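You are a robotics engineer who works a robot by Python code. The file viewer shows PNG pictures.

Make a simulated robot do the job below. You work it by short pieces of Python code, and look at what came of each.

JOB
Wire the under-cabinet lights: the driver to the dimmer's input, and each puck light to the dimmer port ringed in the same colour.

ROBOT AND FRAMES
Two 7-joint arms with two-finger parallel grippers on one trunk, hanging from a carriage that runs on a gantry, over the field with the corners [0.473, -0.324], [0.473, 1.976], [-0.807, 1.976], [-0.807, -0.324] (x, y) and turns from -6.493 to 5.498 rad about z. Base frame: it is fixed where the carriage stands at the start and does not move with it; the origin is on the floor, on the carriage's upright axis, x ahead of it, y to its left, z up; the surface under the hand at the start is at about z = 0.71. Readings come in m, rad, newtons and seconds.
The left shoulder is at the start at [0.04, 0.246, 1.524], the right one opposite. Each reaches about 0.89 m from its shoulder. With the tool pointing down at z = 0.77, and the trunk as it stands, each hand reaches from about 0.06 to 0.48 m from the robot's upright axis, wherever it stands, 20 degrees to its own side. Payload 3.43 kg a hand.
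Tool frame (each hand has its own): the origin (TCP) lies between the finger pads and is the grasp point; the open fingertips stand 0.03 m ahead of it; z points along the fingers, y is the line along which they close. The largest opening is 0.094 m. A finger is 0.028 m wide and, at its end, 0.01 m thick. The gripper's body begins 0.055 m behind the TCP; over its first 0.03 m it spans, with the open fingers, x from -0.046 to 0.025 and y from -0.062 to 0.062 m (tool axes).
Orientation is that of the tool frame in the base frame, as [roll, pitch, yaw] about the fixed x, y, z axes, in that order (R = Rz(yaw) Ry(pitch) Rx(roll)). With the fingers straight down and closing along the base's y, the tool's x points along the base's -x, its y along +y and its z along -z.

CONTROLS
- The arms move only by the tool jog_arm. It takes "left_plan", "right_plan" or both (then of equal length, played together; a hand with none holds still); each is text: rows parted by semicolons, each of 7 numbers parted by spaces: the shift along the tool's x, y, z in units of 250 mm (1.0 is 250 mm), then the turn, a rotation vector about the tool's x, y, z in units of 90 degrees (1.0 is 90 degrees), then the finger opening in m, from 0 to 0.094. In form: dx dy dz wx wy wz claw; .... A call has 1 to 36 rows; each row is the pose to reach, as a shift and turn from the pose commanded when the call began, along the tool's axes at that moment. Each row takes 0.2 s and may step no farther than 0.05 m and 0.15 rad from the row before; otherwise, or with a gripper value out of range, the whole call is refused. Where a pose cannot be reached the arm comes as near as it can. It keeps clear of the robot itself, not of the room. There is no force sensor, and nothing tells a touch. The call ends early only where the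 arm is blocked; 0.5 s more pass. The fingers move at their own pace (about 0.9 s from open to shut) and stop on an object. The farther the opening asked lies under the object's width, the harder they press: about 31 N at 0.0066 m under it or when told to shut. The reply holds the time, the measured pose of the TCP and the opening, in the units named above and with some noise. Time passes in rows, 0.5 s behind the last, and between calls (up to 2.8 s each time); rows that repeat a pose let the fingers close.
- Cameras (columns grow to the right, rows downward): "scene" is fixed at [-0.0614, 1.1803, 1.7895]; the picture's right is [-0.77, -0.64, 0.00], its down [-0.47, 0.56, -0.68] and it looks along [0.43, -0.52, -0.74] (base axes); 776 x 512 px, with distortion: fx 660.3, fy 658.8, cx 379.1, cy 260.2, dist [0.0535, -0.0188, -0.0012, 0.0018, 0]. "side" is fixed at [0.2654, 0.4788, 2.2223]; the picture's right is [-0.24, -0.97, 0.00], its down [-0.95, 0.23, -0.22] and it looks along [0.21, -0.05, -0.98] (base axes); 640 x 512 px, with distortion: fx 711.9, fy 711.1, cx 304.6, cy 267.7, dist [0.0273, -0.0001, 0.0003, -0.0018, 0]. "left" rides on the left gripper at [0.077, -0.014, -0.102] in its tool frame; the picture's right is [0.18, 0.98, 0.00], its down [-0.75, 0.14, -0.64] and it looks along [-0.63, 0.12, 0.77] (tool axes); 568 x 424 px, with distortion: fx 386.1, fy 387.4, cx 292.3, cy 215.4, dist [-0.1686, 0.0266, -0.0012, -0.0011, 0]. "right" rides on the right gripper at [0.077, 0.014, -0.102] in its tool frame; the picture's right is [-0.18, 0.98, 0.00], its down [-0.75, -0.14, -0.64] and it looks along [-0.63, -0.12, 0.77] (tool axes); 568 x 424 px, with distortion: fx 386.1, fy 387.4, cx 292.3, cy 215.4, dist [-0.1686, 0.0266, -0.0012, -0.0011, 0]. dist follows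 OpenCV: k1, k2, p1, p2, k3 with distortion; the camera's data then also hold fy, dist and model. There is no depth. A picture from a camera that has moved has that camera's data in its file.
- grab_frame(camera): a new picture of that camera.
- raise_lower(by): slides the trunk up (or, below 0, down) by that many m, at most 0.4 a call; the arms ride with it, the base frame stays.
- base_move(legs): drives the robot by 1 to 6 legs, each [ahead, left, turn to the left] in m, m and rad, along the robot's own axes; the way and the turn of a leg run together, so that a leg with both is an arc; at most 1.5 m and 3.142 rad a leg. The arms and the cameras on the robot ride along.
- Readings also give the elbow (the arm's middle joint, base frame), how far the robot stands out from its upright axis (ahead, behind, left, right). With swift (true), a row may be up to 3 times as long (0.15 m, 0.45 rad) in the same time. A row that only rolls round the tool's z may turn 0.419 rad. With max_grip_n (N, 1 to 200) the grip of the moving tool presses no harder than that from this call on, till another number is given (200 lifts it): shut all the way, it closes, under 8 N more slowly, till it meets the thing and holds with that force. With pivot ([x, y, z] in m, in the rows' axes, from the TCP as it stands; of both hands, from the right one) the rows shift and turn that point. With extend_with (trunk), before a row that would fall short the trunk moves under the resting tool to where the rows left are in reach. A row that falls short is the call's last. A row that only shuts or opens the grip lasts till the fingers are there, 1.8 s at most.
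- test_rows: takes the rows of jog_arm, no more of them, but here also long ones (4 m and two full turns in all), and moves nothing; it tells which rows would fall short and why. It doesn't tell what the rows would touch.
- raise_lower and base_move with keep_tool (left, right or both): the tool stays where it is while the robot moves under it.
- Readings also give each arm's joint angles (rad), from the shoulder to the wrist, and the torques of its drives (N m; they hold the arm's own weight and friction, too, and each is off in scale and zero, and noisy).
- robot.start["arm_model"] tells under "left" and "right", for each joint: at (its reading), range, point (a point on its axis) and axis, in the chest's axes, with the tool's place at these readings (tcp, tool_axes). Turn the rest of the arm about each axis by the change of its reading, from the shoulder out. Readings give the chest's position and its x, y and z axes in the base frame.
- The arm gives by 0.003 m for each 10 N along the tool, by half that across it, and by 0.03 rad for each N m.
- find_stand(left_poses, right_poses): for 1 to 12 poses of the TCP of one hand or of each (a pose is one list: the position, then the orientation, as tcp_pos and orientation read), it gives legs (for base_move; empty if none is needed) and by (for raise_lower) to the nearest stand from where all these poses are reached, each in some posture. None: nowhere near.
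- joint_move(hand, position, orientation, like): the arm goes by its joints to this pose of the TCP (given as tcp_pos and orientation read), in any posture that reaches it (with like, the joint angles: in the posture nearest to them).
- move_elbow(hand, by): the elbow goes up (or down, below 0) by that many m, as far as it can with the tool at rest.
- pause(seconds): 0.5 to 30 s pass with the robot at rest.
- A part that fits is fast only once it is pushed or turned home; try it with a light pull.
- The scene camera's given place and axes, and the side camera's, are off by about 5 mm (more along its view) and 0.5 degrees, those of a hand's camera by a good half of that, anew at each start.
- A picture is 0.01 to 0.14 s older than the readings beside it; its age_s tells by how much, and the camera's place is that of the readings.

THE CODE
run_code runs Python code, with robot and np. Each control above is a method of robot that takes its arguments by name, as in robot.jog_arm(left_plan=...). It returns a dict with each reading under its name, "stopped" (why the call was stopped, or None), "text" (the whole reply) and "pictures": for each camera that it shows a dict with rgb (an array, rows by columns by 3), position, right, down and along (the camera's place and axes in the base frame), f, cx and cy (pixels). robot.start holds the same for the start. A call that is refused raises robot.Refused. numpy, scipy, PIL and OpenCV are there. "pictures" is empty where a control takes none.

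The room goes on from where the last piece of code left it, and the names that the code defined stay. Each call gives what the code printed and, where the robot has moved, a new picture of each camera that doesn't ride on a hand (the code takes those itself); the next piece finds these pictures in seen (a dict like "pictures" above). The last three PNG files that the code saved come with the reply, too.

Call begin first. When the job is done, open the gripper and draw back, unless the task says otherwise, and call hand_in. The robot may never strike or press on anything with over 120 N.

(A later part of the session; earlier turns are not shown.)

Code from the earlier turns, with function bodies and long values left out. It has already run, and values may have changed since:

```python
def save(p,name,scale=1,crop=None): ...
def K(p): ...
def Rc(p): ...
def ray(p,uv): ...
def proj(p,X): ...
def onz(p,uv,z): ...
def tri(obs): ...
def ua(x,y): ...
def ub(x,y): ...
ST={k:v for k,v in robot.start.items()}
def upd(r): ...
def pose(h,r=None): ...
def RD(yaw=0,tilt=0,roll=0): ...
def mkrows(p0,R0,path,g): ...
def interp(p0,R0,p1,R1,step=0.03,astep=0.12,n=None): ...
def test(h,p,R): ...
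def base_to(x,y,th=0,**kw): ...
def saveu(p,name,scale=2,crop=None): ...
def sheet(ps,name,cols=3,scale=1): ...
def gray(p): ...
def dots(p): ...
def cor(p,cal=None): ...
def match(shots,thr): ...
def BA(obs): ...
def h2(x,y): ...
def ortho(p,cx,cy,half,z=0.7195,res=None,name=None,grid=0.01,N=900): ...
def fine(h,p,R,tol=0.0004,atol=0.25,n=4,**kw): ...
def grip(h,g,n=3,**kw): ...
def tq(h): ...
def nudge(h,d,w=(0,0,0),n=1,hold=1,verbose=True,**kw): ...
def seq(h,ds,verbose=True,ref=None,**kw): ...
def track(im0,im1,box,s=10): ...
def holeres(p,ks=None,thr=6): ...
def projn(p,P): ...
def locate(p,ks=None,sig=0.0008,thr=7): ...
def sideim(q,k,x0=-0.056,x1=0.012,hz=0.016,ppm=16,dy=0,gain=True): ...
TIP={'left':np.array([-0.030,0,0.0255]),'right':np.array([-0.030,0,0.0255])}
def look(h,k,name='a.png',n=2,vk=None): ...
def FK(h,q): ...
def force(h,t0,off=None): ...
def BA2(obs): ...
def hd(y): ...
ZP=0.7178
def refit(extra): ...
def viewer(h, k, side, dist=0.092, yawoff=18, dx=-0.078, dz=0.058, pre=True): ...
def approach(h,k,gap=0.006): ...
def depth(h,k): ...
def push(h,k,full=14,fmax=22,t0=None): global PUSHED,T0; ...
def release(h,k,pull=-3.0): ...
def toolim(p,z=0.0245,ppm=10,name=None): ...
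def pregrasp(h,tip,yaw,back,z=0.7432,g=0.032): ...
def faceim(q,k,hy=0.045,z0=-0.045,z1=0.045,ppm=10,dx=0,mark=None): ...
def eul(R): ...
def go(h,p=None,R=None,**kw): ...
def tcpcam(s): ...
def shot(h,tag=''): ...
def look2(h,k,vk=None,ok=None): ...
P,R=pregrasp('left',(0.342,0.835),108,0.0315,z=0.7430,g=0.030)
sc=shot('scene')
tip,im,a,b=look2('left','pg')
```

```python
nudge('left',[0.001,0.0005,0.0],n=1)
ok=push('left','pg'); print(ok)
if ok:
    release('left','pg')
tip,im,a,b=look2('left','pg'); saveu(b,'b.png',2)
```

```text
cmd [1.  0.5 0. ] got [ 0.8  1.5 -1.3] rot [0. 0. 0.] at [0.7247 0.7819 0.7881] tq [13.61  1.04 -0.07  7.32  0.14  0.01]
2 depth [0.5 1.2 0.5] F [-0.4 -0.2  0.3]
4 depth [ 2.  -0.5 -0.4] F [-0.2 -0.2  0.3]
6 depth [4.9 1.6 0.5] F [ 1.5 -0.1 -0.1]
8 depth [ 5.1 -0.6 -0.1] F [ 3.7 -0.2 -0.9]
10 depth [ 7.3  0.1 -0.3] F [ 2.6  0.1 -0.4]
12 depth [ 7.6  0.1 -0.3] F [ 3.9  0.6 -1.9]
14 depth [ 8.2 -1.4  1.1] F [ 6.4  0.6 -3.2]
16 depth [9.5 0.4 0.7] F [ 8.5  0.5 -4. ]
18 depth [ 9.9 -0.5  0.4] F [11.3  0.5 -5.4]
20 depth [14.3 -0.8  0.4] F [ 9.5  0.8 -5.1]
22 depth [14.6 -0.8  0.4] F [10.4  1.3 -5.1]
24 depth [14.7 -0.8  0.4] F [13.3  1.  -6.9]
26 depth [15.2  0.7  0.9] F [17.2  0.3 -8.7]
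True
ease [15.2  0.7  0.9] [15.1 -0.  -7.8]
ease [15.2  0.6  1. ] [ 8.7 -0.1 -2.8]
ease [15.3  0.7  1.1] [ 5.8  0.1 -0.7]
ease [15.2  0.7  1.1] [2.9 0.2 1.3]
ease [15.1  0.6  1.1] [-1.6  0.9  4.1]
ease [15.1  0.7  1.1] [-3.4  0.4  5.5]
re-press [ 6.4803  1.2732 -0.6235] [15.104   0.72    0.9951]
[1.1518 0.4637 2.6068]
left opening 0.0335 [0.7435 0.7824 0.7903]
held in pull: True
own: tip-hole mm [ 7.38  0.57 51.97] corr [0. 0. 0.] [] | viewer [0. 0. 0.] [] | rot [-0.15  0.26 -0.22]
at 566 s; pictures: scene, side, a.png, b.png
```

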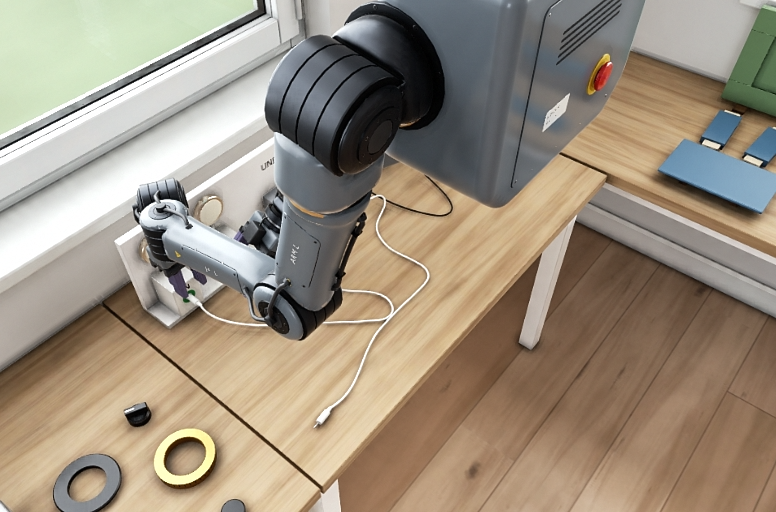

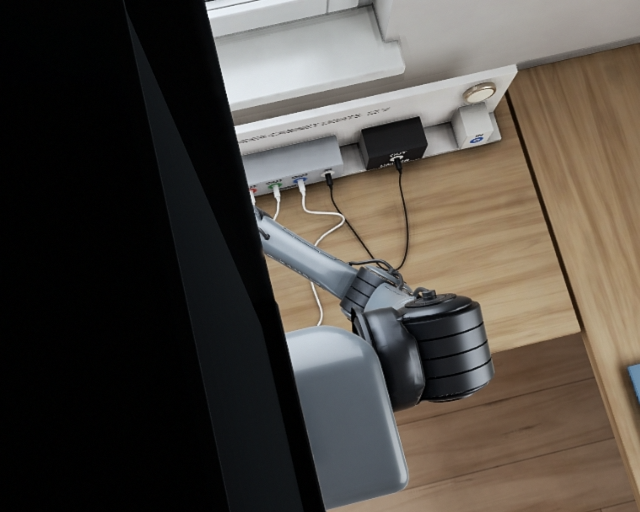

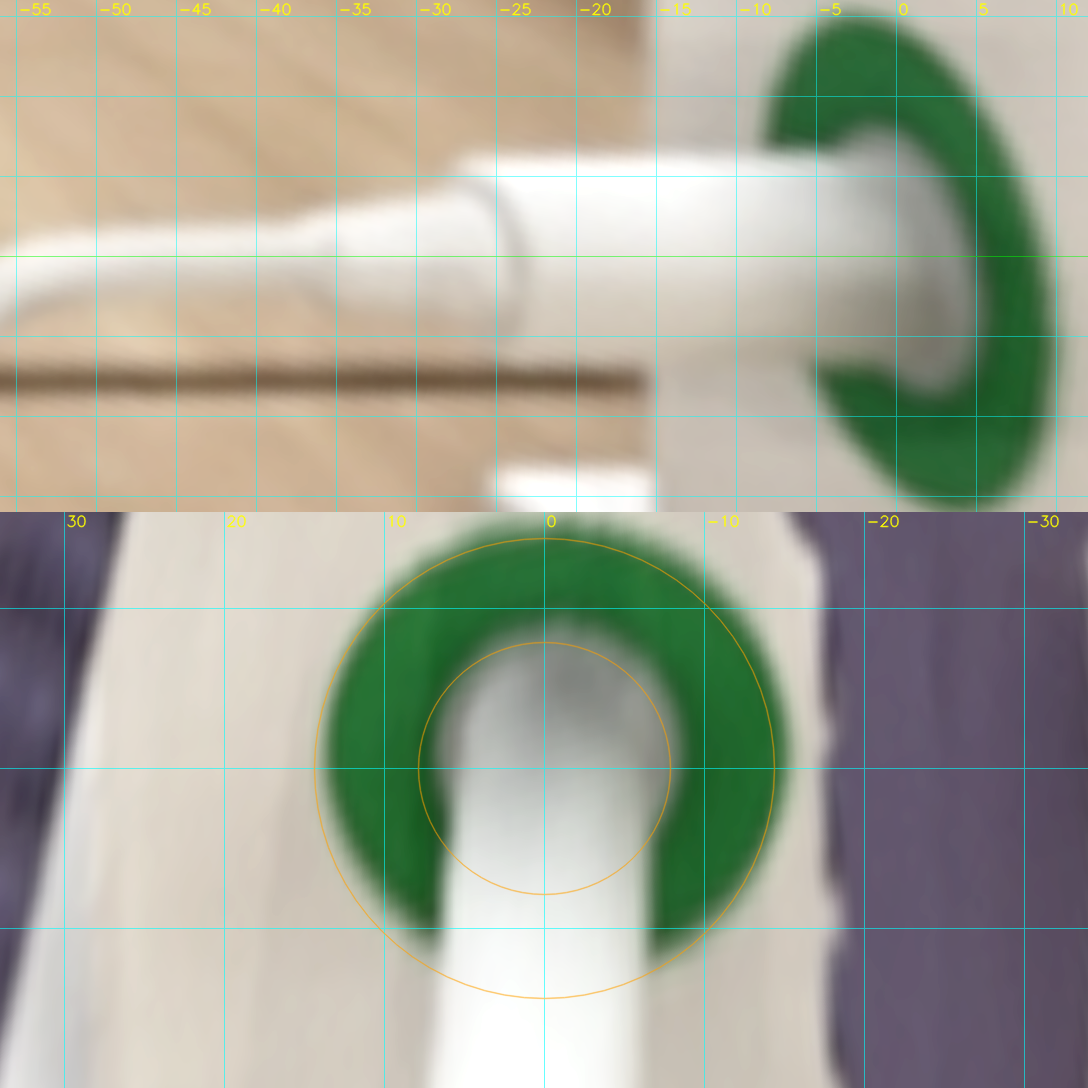

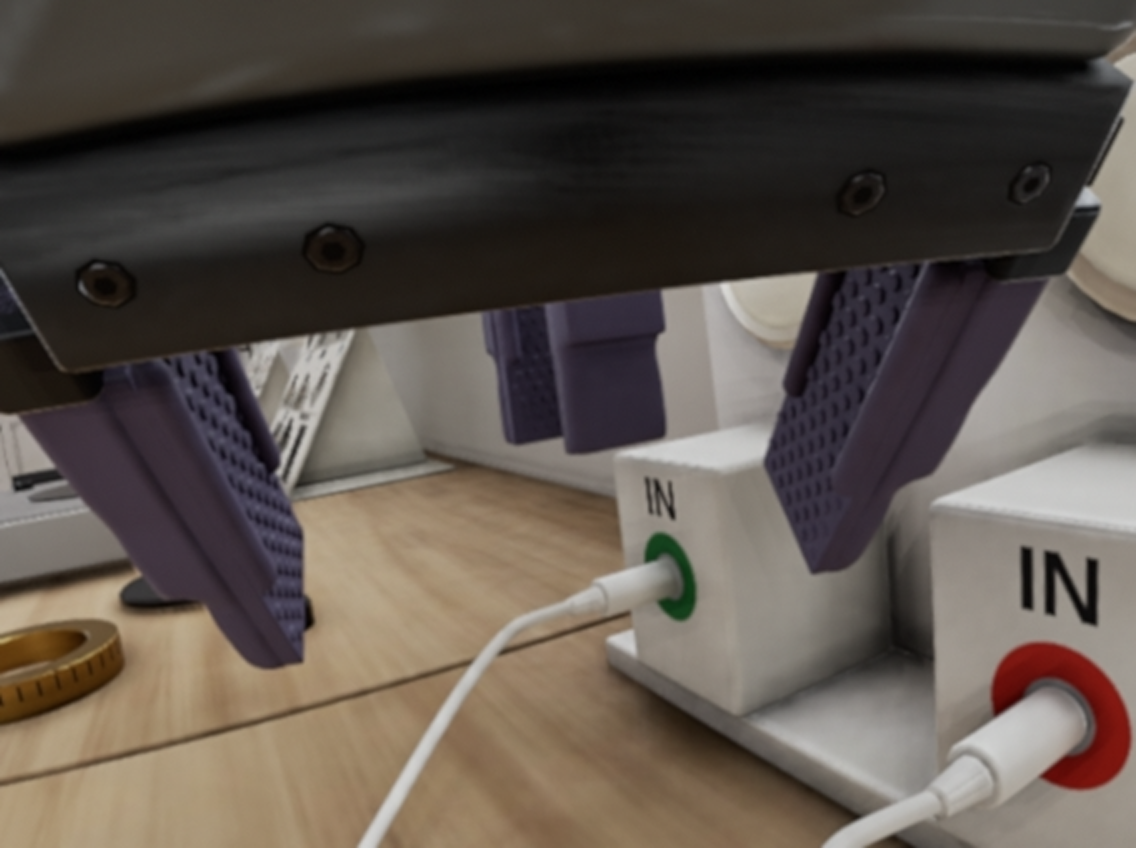

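```python
go('right',[0.60,0.50,0.92],RD(60,40))
go('left',[0.62,0.82,0.92],RD(0,10))
go('left',[0.58,0.85,1.0],RD(0,20),g=0.094)
base_to(0.05,0.85)
go('right',[0.43,0.55,0.84],RD(60,5)); c=shot('right'); save(c,'c.png',2)
go('right',[0.395,0.78,0.80],RD(96),g=0.06); a=shot('right')
ortho(cor(a),0.395,0.79,0.05,z=ZP,name='b.png')
```

```text
right at [0.6011 0.4995 0.9217] err mm [ 1.1 -0.5  1.7] deg 0.36 open 0.0939 q [-0.12, 0.552, -0.581, 1.997, -0.681, -0.677, 0.466]
left at [0.6206 0.8205 0.9187] err mm [ 0.6  0.5 -1.3] deg 0.52 open 0.0335 q [-0.284, -0.122, 0.271, 2.033, -0.7, -1.552, 0.396]
left at [0.5792 0.8485 0.9996] err mm [-0.8 -1.5 -0.4] deg 0.59 open 0.0937 q [-0.489, -0.099, 0.065, 2.386, 0.541, -1.541, -0.651]
base [0.048, 0.8512, 0.009] [0.3567 1.148  0.9996] [0.3815 0.7992 0.9216]
right at [0.4322 0.5501 0.8409] err mm [2.2 0.1 0.9] deg 0.08 open 0.0939 q [0.188, 0.731, -0.543, 1.559, -1.215, -0.75, 0.663]
right at [0.3925 0.7791 0.7985] err mm [-2.5 -0.9 -1.5] deg 0.18 open 0.0599 q [0.367, 0.304, -0.967, 1.377, -1.164, -1.056, 0.363]
at 580 s; pictures: scene, side, c.png, b.png
```

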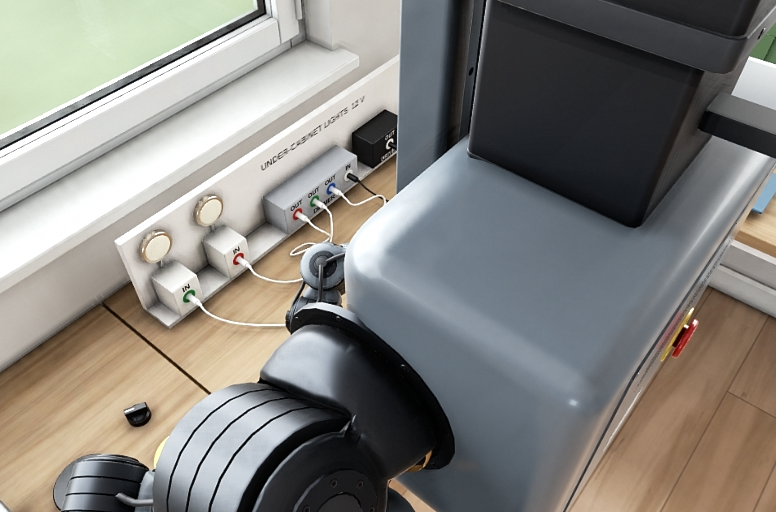

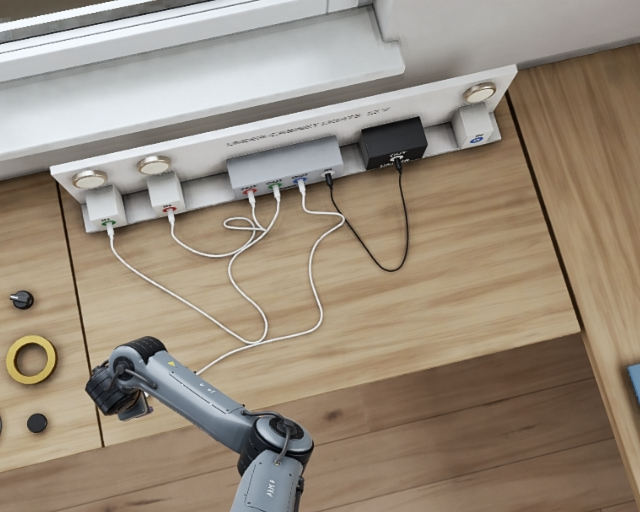

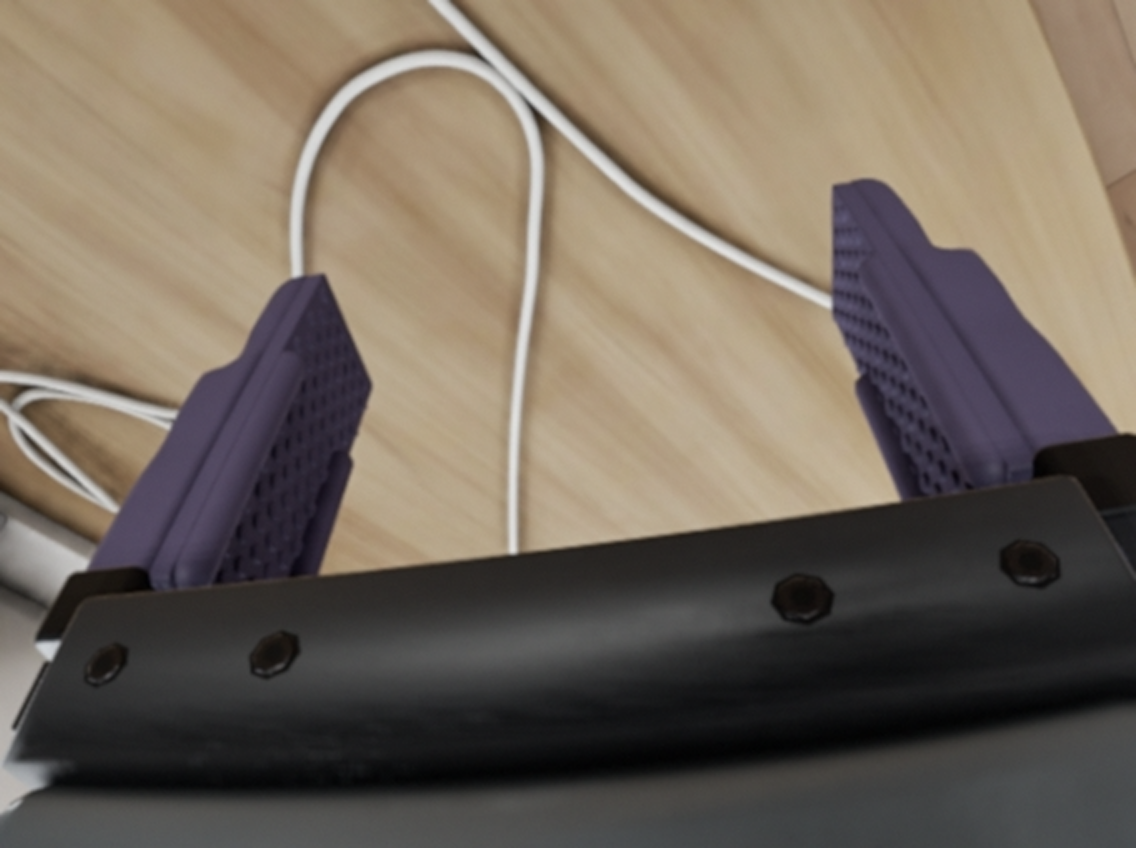

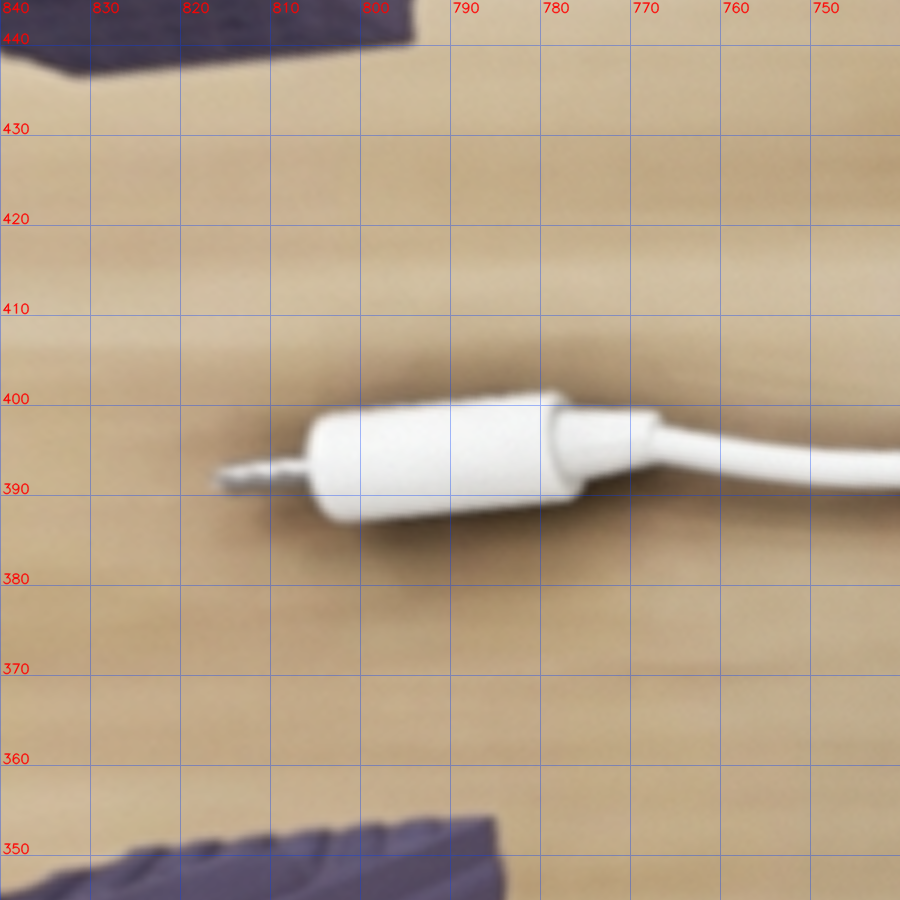

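```python
P,R=pregrasp('right',(0.3918,0.8163),95.5,0.0315,z=0.7428,g=0.032)
```

```text
right at [0.3954 0.7862 0.7771] err mm [ 0.6  1.3 -0.7] deg 0.48 open 0.0317 q [0.382, 0.286, -1.016, 1.3, -1.051, -1.011, 0.279]
right at [0.3951 0.7855 0.7553] err mm [0.3 0.6 0.5] deg 0.10 open 0.0317 q [0.391, 0.276, -1.07, 1.225, -0.937, -0.97, 0.209]
right at [0.3958 0.7846 0.743 ] err mm [ 1.  -0.3  0.2] deg 0.10 open 0.0317 q [0.396, 0.267, -1.098, 1.182, -0.883, -0.942, 0.173]
F [ 0.1273  0.7124 -0.8473]
at 583 s; pictures: scene, side, a.png
```

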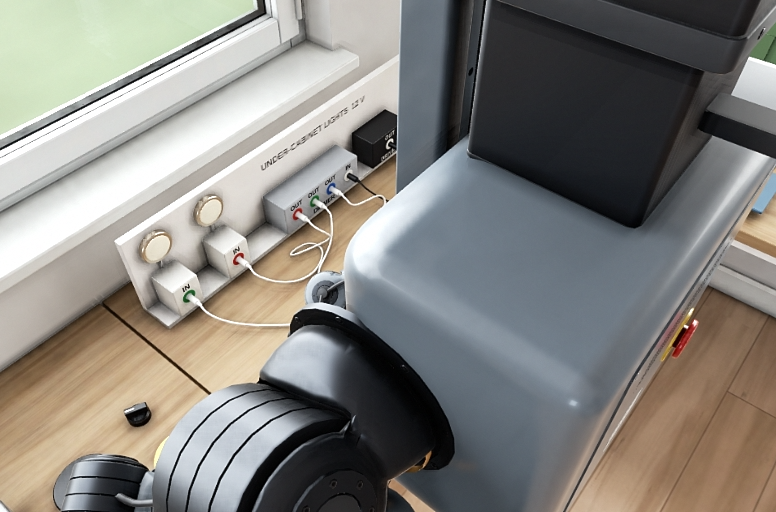

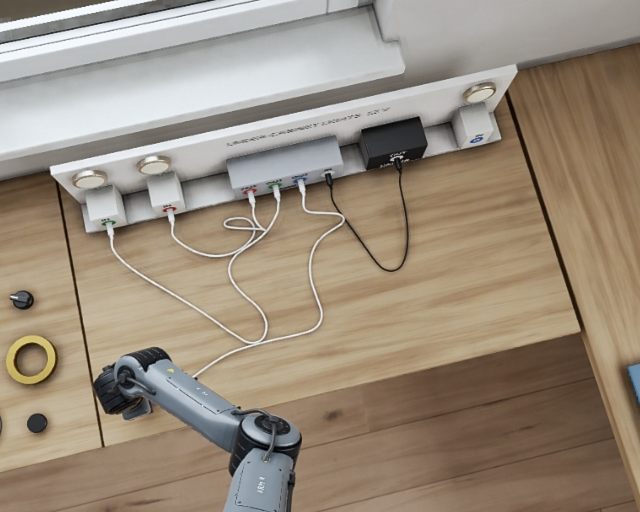

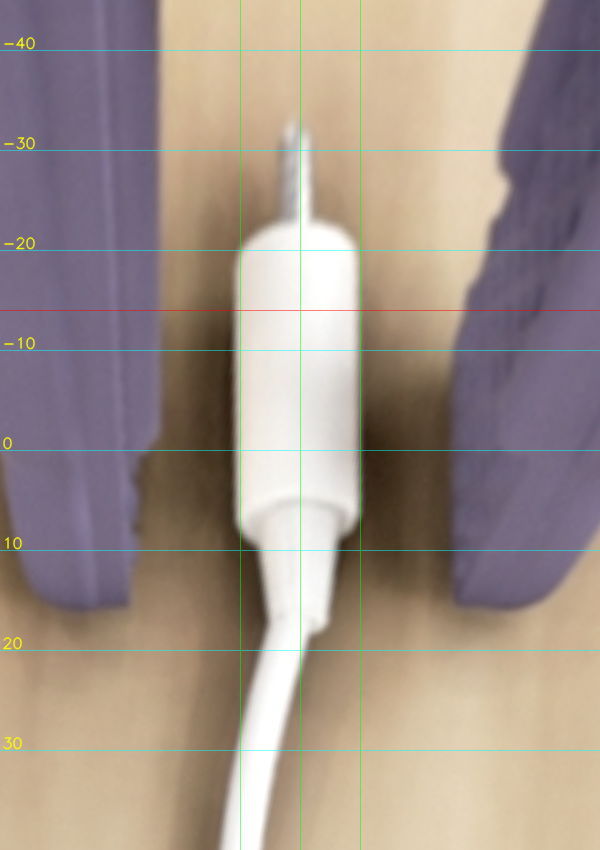

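```python
grip('right',0.0)
TIP['right']=np.array([-0.033,0.0003,0.0252])
go('right',P+[0,-0.002,0.03],R,step=0.01)
go('right',[0.385,0.73,0.88],RD(90,5),step=0.015,astep=0.08)
go('right',[0.39,0.58,1.01],RD(70,20),step=0.015,astep=0.08)
base_to(0.06,0.55,keep_tool='right')
go('right',[0.41,0.30,1.04],RD(45,22),step=0.015,astep=0.08)
sd=shot('side'); save(sd,'a.png',2)
base_to(0.08,0.25,keep_tool='right')
go('right',[0.46,0.05,0.97],RD(15,15),step=0.015,astep=0.08)
```

```text
right opening 0.0107 [0.3955 0.7844 0.7428]
right at [0.3947 0.7834 0.7732] err mm [-0.1  0.5  0.4] deg 0.10 open 0.0107 q [0.377, 0.293, -1.026, 1.297, -1.021, -1.011, 0.267]
right at [0.3836 0.73   0.8814] err mm [-1.4  0.   1.4] deg 0.23 open 0.0107 q [0.421, 0.525, -0.948, 1.735, -1.457, -0.873, 0.805]
right at [0.3908 0.5781 1.0106] err mm [ 0.8 -1.9  0.6] deg 0.53 open 0.0107 q [0.452, 1.274, -0.869, 2.175, -1.07, -0.262, 1.002]
base [0.0585, 0.5474, -0.007] [0.3695 0.8421 1.0003] [0.3897 0.5756 1.0102]
right at [0.4106 0.2996 1.0403] err mm [ 0.6 -0.4  0.3] deg 0.18 open 0.0107 q [0.859, 1.283, -1.278, 2.314, -0.983, -0.44, 1.574]
base [0.0852, 0.2471, 0.001] [0.3912 0.5421 1.0012] [0.4089 0.2985 1.0397]
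right at [0.4598 0.0497 0.9708] err mm [-0.2 -0.3  0.8] deg 0.35 open 0.0107 q [1.176, 0.888, -1.768, 2.094, -1.038, -0.663, 2.354]
at 614 s; pictures: scene, side, a.png
```

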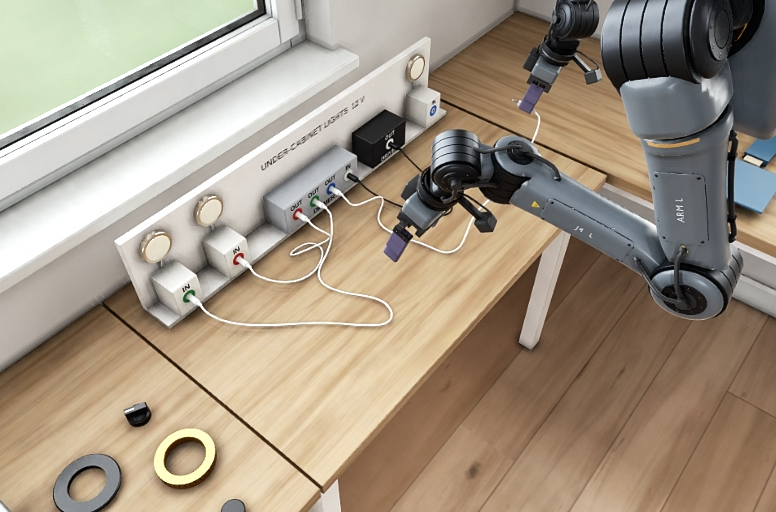

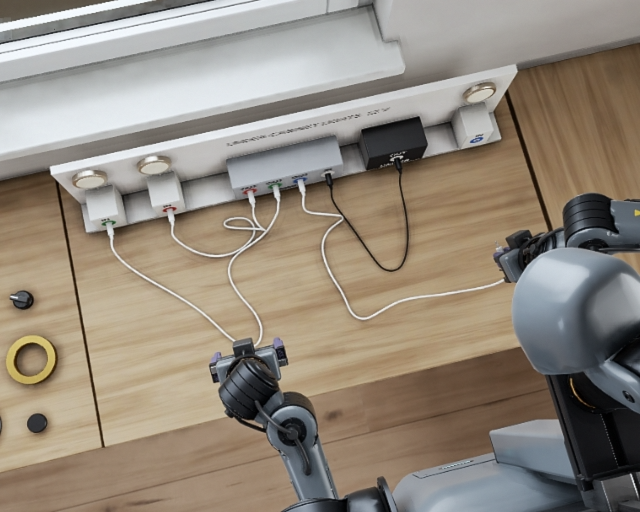

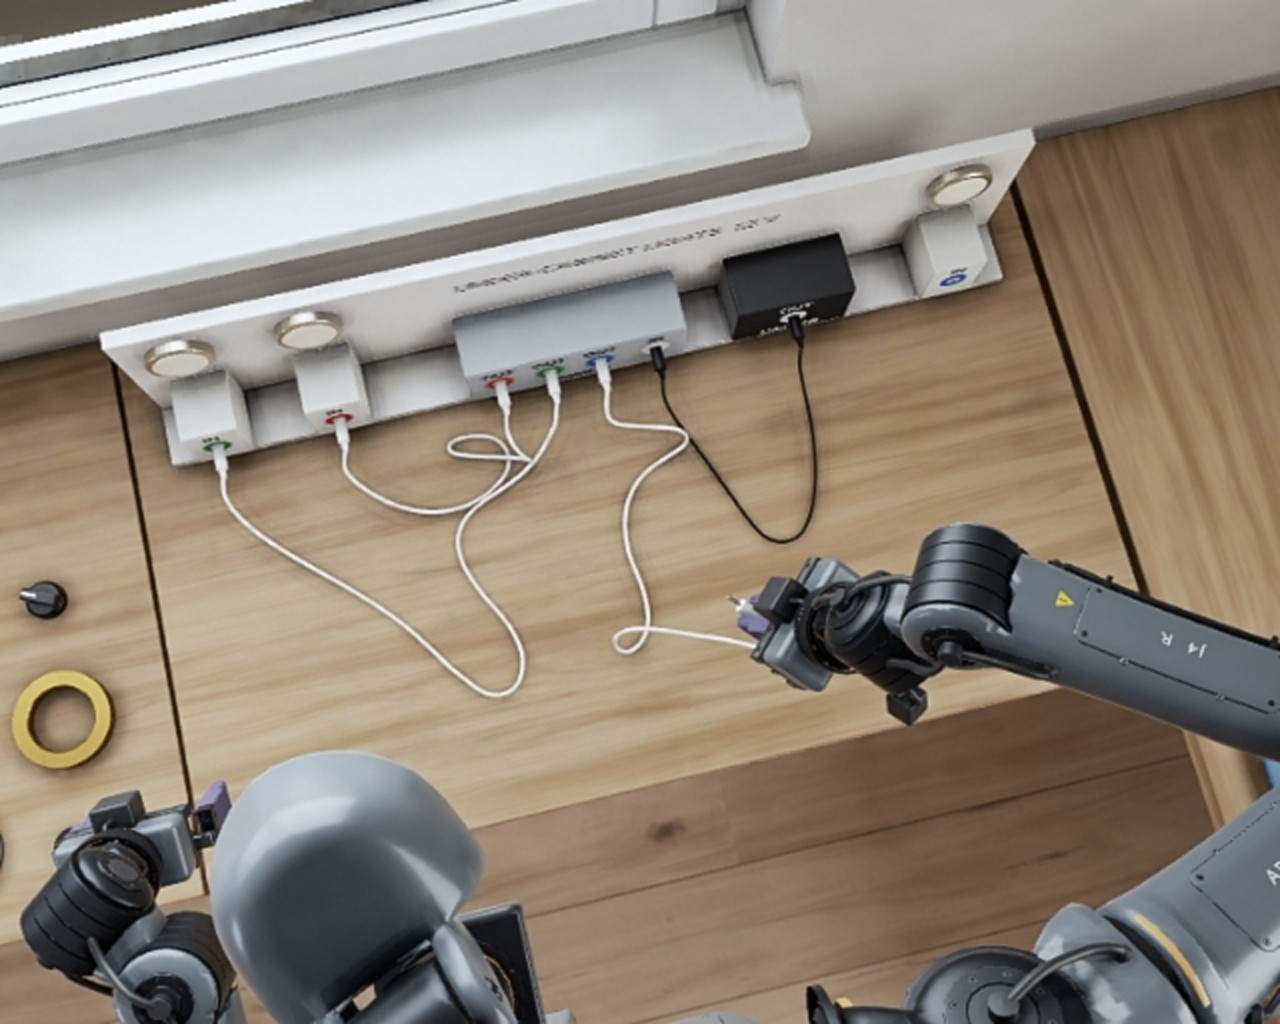

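```python
go('right',[0.54,-0.02,0.88],RD(5,5),step=0.015,astep=0.08)
base_to(0.27,0.20,keep_tool='right')
print(ST['right_elbow'])
go('right',[0.65,-0.029,0.82],RD(0),step=0.015,astep=0.08)
go('right',[0.70,-0.029,0.80],RD(0),step=0.01,astep=0.08)
go('left',[0.60,0.30,0.93],RD(-45,30),g=0.094)
viewer('left','pb',1)
approach('right','pb',gap=0.005)
tip,im,a,b=look2('right','pb'); saveu(b,'b.png',2); save(toolim(a,z=0.0255),'c.png')
```

```text
right at [ 0.5407 -0.0197  0.8778] err mm [ 0.7  0.3 -2.2] deg 0.39 open 0.0107 q [1.114, 0.766, -1.772, 1.522, -0.955, -0.342, 2.164]
base [0.267, 0.2027, -0.002] [0.5749 0.4971 1.0008] [ 0.5376 -0.0186  0.8777]
[0.4908, -0.29, 1.27]
right at [ 0.6503 -0.0291  0.8194] err mm [ 0.3 -0.1 -0.6] deg 0.32 open 0.0107 q [0.96, 0.693, -1.773, 1.52, -0.932, -0.424, 2.304]
right at [ 0.6996 -0.0292  0.8014] err mm [-0.4 -0.2  1.4] deg 0.35 open 0.0107 q [0.976, 0.579, -1.777, 1.283, -0.904, -0.325, 2.218]
left at [0.5815 0.4404 0.9809] err mm [-18.5 140.4  50.9] deg 33.04 open 0.0937 q [-0.403, -0.152, -0.136, 2.306, 1.19, -1.459, -1.4]
clock: 626.4
left_tcp_pos: [0.5815, 0.4404, 0.9809]
left_orientation: [-3.124, 0.394, 2.926]
left_opening: 0.0937
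left_joint angles: [-0.403, -0.152, -0.136, 2.306, 1.19, -1.459, -1.4]
left_joint torques: [2.88, -2.12, -2.21, 7.46, -0.48, -0.13, -0.08]
left_elbow: [0.2041, 0.3925, 1.0974]
left hand out of reach, approached as far as the arm can: row 3 (row 3: the arm would meet the robot's body; short by 0.018 m and 0.07 rad)
right_tcp_pos: [0.6985, -0.0287, 0.8023]
right_orientation: [3.141, 0.005, 3.138]
right_opening: 0.0107
right_joint angles: [0.976, 0.579, -1.777, 1.285, -0.904, -0.325, 2.22]
right_joint torques: [18.1, 2.35, 7.11, 3.03, -0.19, 0.06, 0.07]
right_elbow: [0.5489, -0.2039, 1.242]
left joints allow a turn about the tool's z of: [0.0, -4.538]
trunk travel left (down, up): [-0.568, 0.213]
robot x, y, heading: [0.267, 0.2027, -0.002]
stands out: [0.508, 0.129, 0.312, 0.483]
chest position: [0.2644, 0.2022, 1.4138]
chest axes: [[1.0, 0.0002, -0.0001], [-0.0002, 1.0, 0.0004], [0.0001, -0.0004, 1.0]]
Traceback (most recent call last):
  File "code74", line 7, in <module>
    go('left',[0.60,0.30,0.93],RD(-45,30),g=0.094)
    ~~^^^^^^^^^^^^^^^^^^^^^^^^^^^^^^^^^^^^^^^^^^^^
  File "code54", line 5, in go
    if p is not None and np.linalg.norm(pose(h)[0]-np.array(p))>0.009: print(r['text']); raise RuntimeError('fell short')
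                                                                                         ^^^^^^^^^^^^^^^^^^^^^^^^^^^^^^^^
RuntimeError: fell short
at 626 s; pictures: scene, side
```

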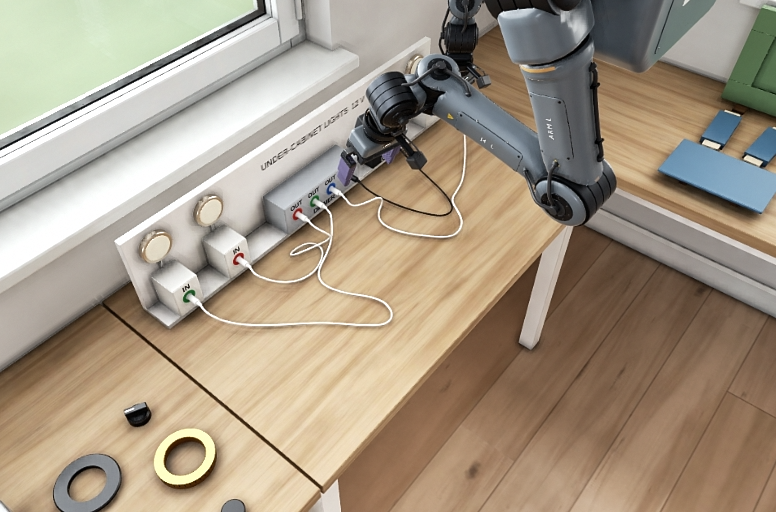

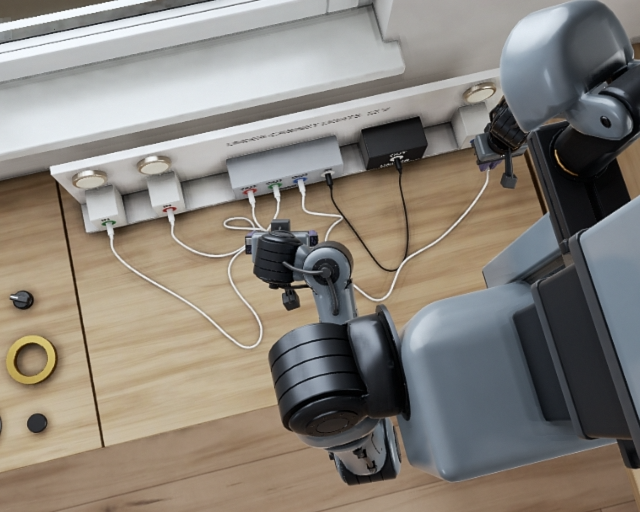

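```python
r=upd(robot.joint_move(hand='left',position=[0.57,0.38,0.97],orientation=eul(RD(-50,35)),like=[-0.3,0.25,-0.1,2.0,-1.0,-0.8,0.3])); print(ST['left_joint angles'],ST['left_elbow'])
r=upd(robot.move_elbow(hand='right',by=-0.08)); print(ST['right_joint angles'],ST['right_elbow'],pose('right')[0])
go('left',[0.60,0.24,0.93],RD(-60,40),g=0.094)
viewer('left','pb',1)
approach('right','pb',gap=0.005)
tip,im,a,b=look2('right','pb'); saveu(b,'b.png',2); save(toolim(a,z=0.0255),'c.png')
```

```text
[-0.452, 0.384, 0.066, 2.239, -1.169, -0.761, 0.586] [0.196, 0.5777, 1.1203]
[0.559, 0.55, -1.016, 1.223, -1.107, -0.703, 1.826] [0.4837, -0.1988, 1.1658] [ 0.6991 -0.0282  0.8004]
left at [0.5991 0.2421 0.9318] err mm [-0.9  2.1  1.8] deg 0.36 open 0.0937 q [-0.288, 0.188, -0.257, 1.984, -0.904, -0.862, 0.209]
left at [0.6633 0.1018 0.8597] err mm [ 2.2 -1.4 -1. ] deg 0.15 open 0.0937 q [0.04, -0.019, -0.475, 1.372, -0.691, -0.668, -0.138]
left at [0.6797 0.0634 0.8192] err mm [-1.4  0.2 -1.5] deg 0.16 open 0.0937 q [0.154, -0.108, -0.534, 1.079, -0.56, -0.545, -0.244]
right at [ 0.7122 -0.0308  0.7859] err mm [-0.9 -1.7 -2. ] deg 0.38 open 0.0107 q [0.586, 0.506, -1.035, 1.112, -1.058, -0.674, 1.749]
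right at [ 0.7235 -0.0282  0.7903] err mm [2.4 0.9 2.4] deg 0.32 open 0.0107 q [0.607, 0.485, -1.028, 1.072, -1.066, -0.67, 1.744]
own: tip-hole mm [-1.91  1.09  1.89] corr [0. 0. 0.] [] | viewer [0. 0. 0.] [] | rot [ 0.09 -0.11 -0.29]
at 638 s; pictures: scene, side, a.png, b.png, c.png
```

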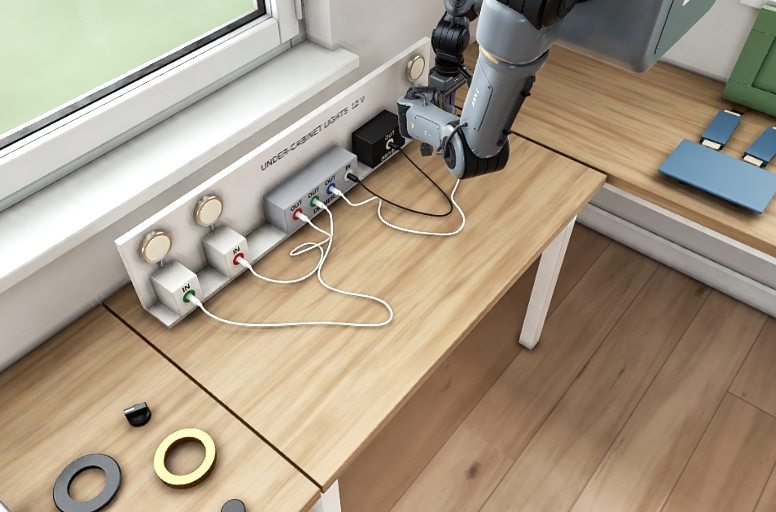

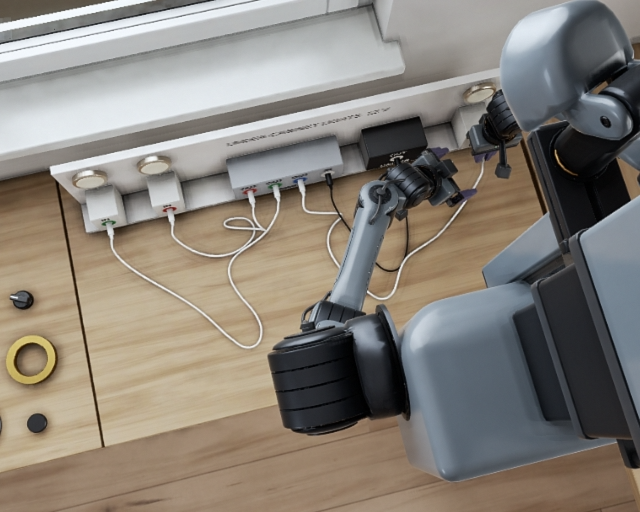

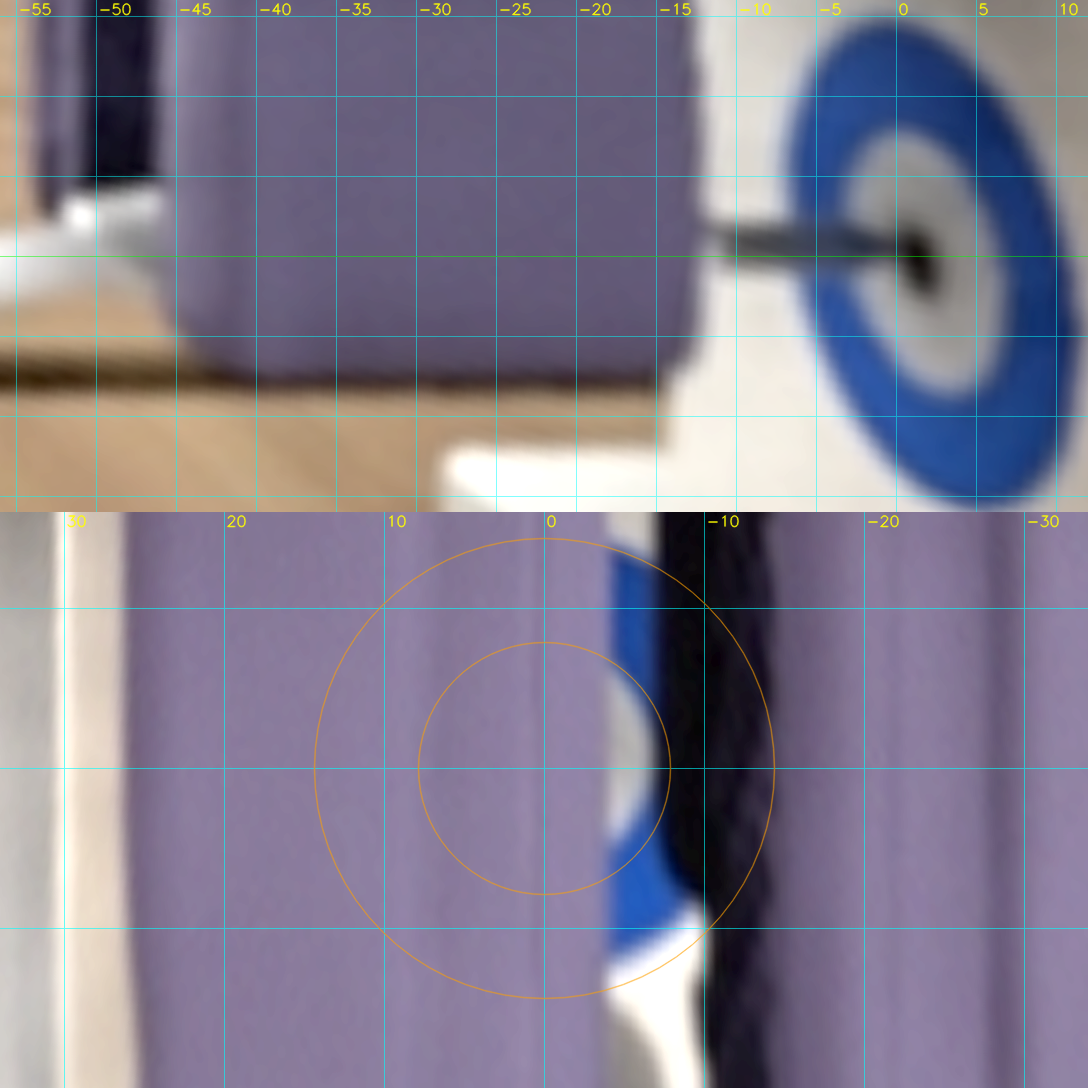

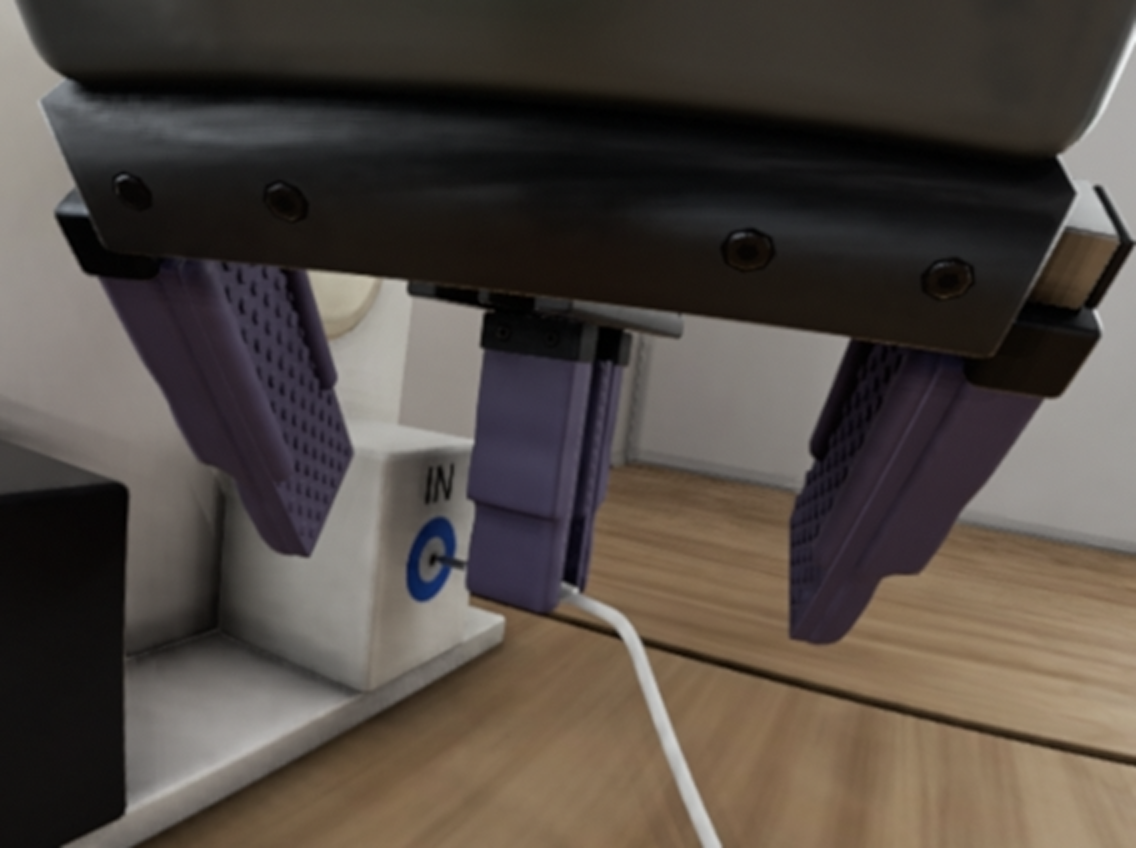

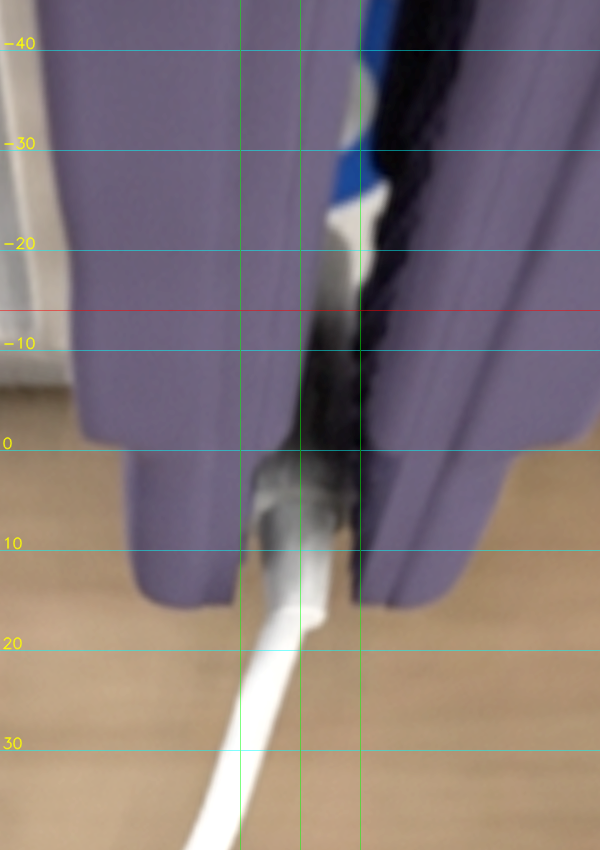

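```python
nudge('right',[-0.0005,0.0,-0.0011],n=2)
tip,im,a,b=look2('right','pb')
```

```text
cmd [-0.5  0.  -1.1] got [-2.3  0.  -0.7] rot [0. 0. 0.] at [ 0.7212 -0.0282  0.7896] tq [16.88  3.63  6.28  6.06 -0.01  0.11]
own: tip-hole mm [-3.97 -0.61  0.22] corr [0. 0. 0.] [] | viewer [-1.1 -0.7 -0. ] ['pb'] | rot [ 0.03 -0.12 -0.23]
at 639 s; pictures: scene, side, a.png
```

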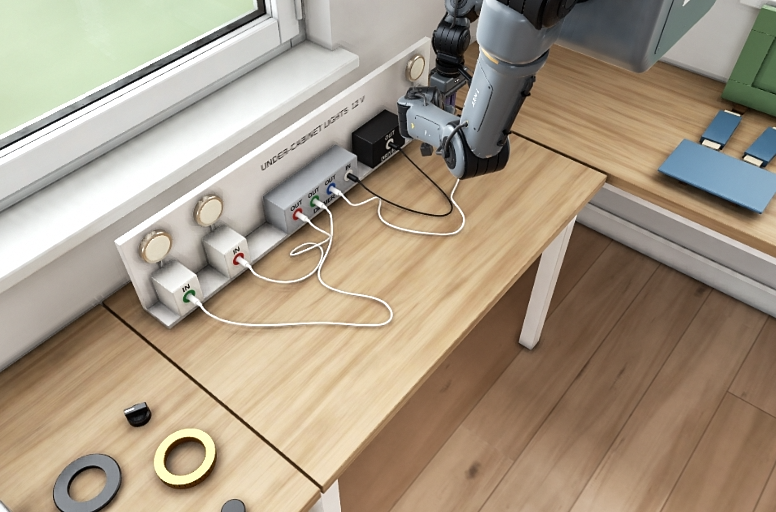

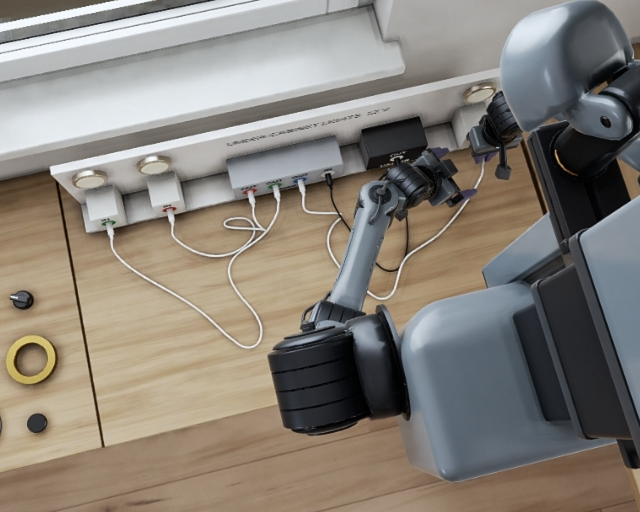

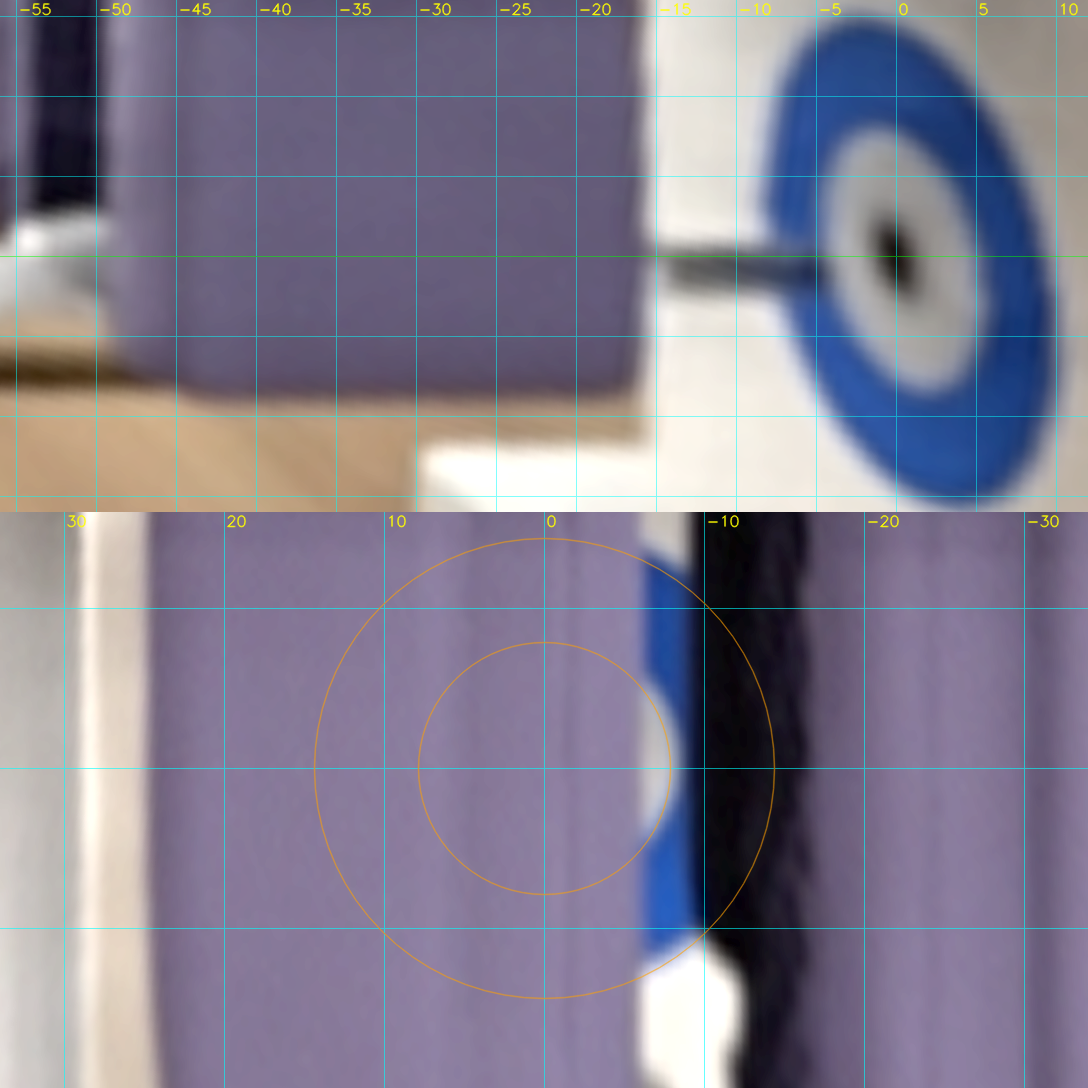

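```python
nudge('right',[0.0015,0.0,0.0004],n=2)
tip,im,a,b=look2('right','pb')
```

```text
cmd [1.5 0.  0.4] got [ 2.4 -0.3 -1.4] rot [0. 0. 0.] at [ 0.7236 -0.0285  0.7882] tq [17.59  3.74  6.34  5.74 -0.07  0.13]
own: tip-hole mm [-1.9   0.53  1.71] corr [0. 0. 0.] [] | viewer [-0.9 -0.6  0. ] ['pb'] | rot [-0.01 -0.11 -0.22]
at 639 s; pictures: scene, side, a.png
```

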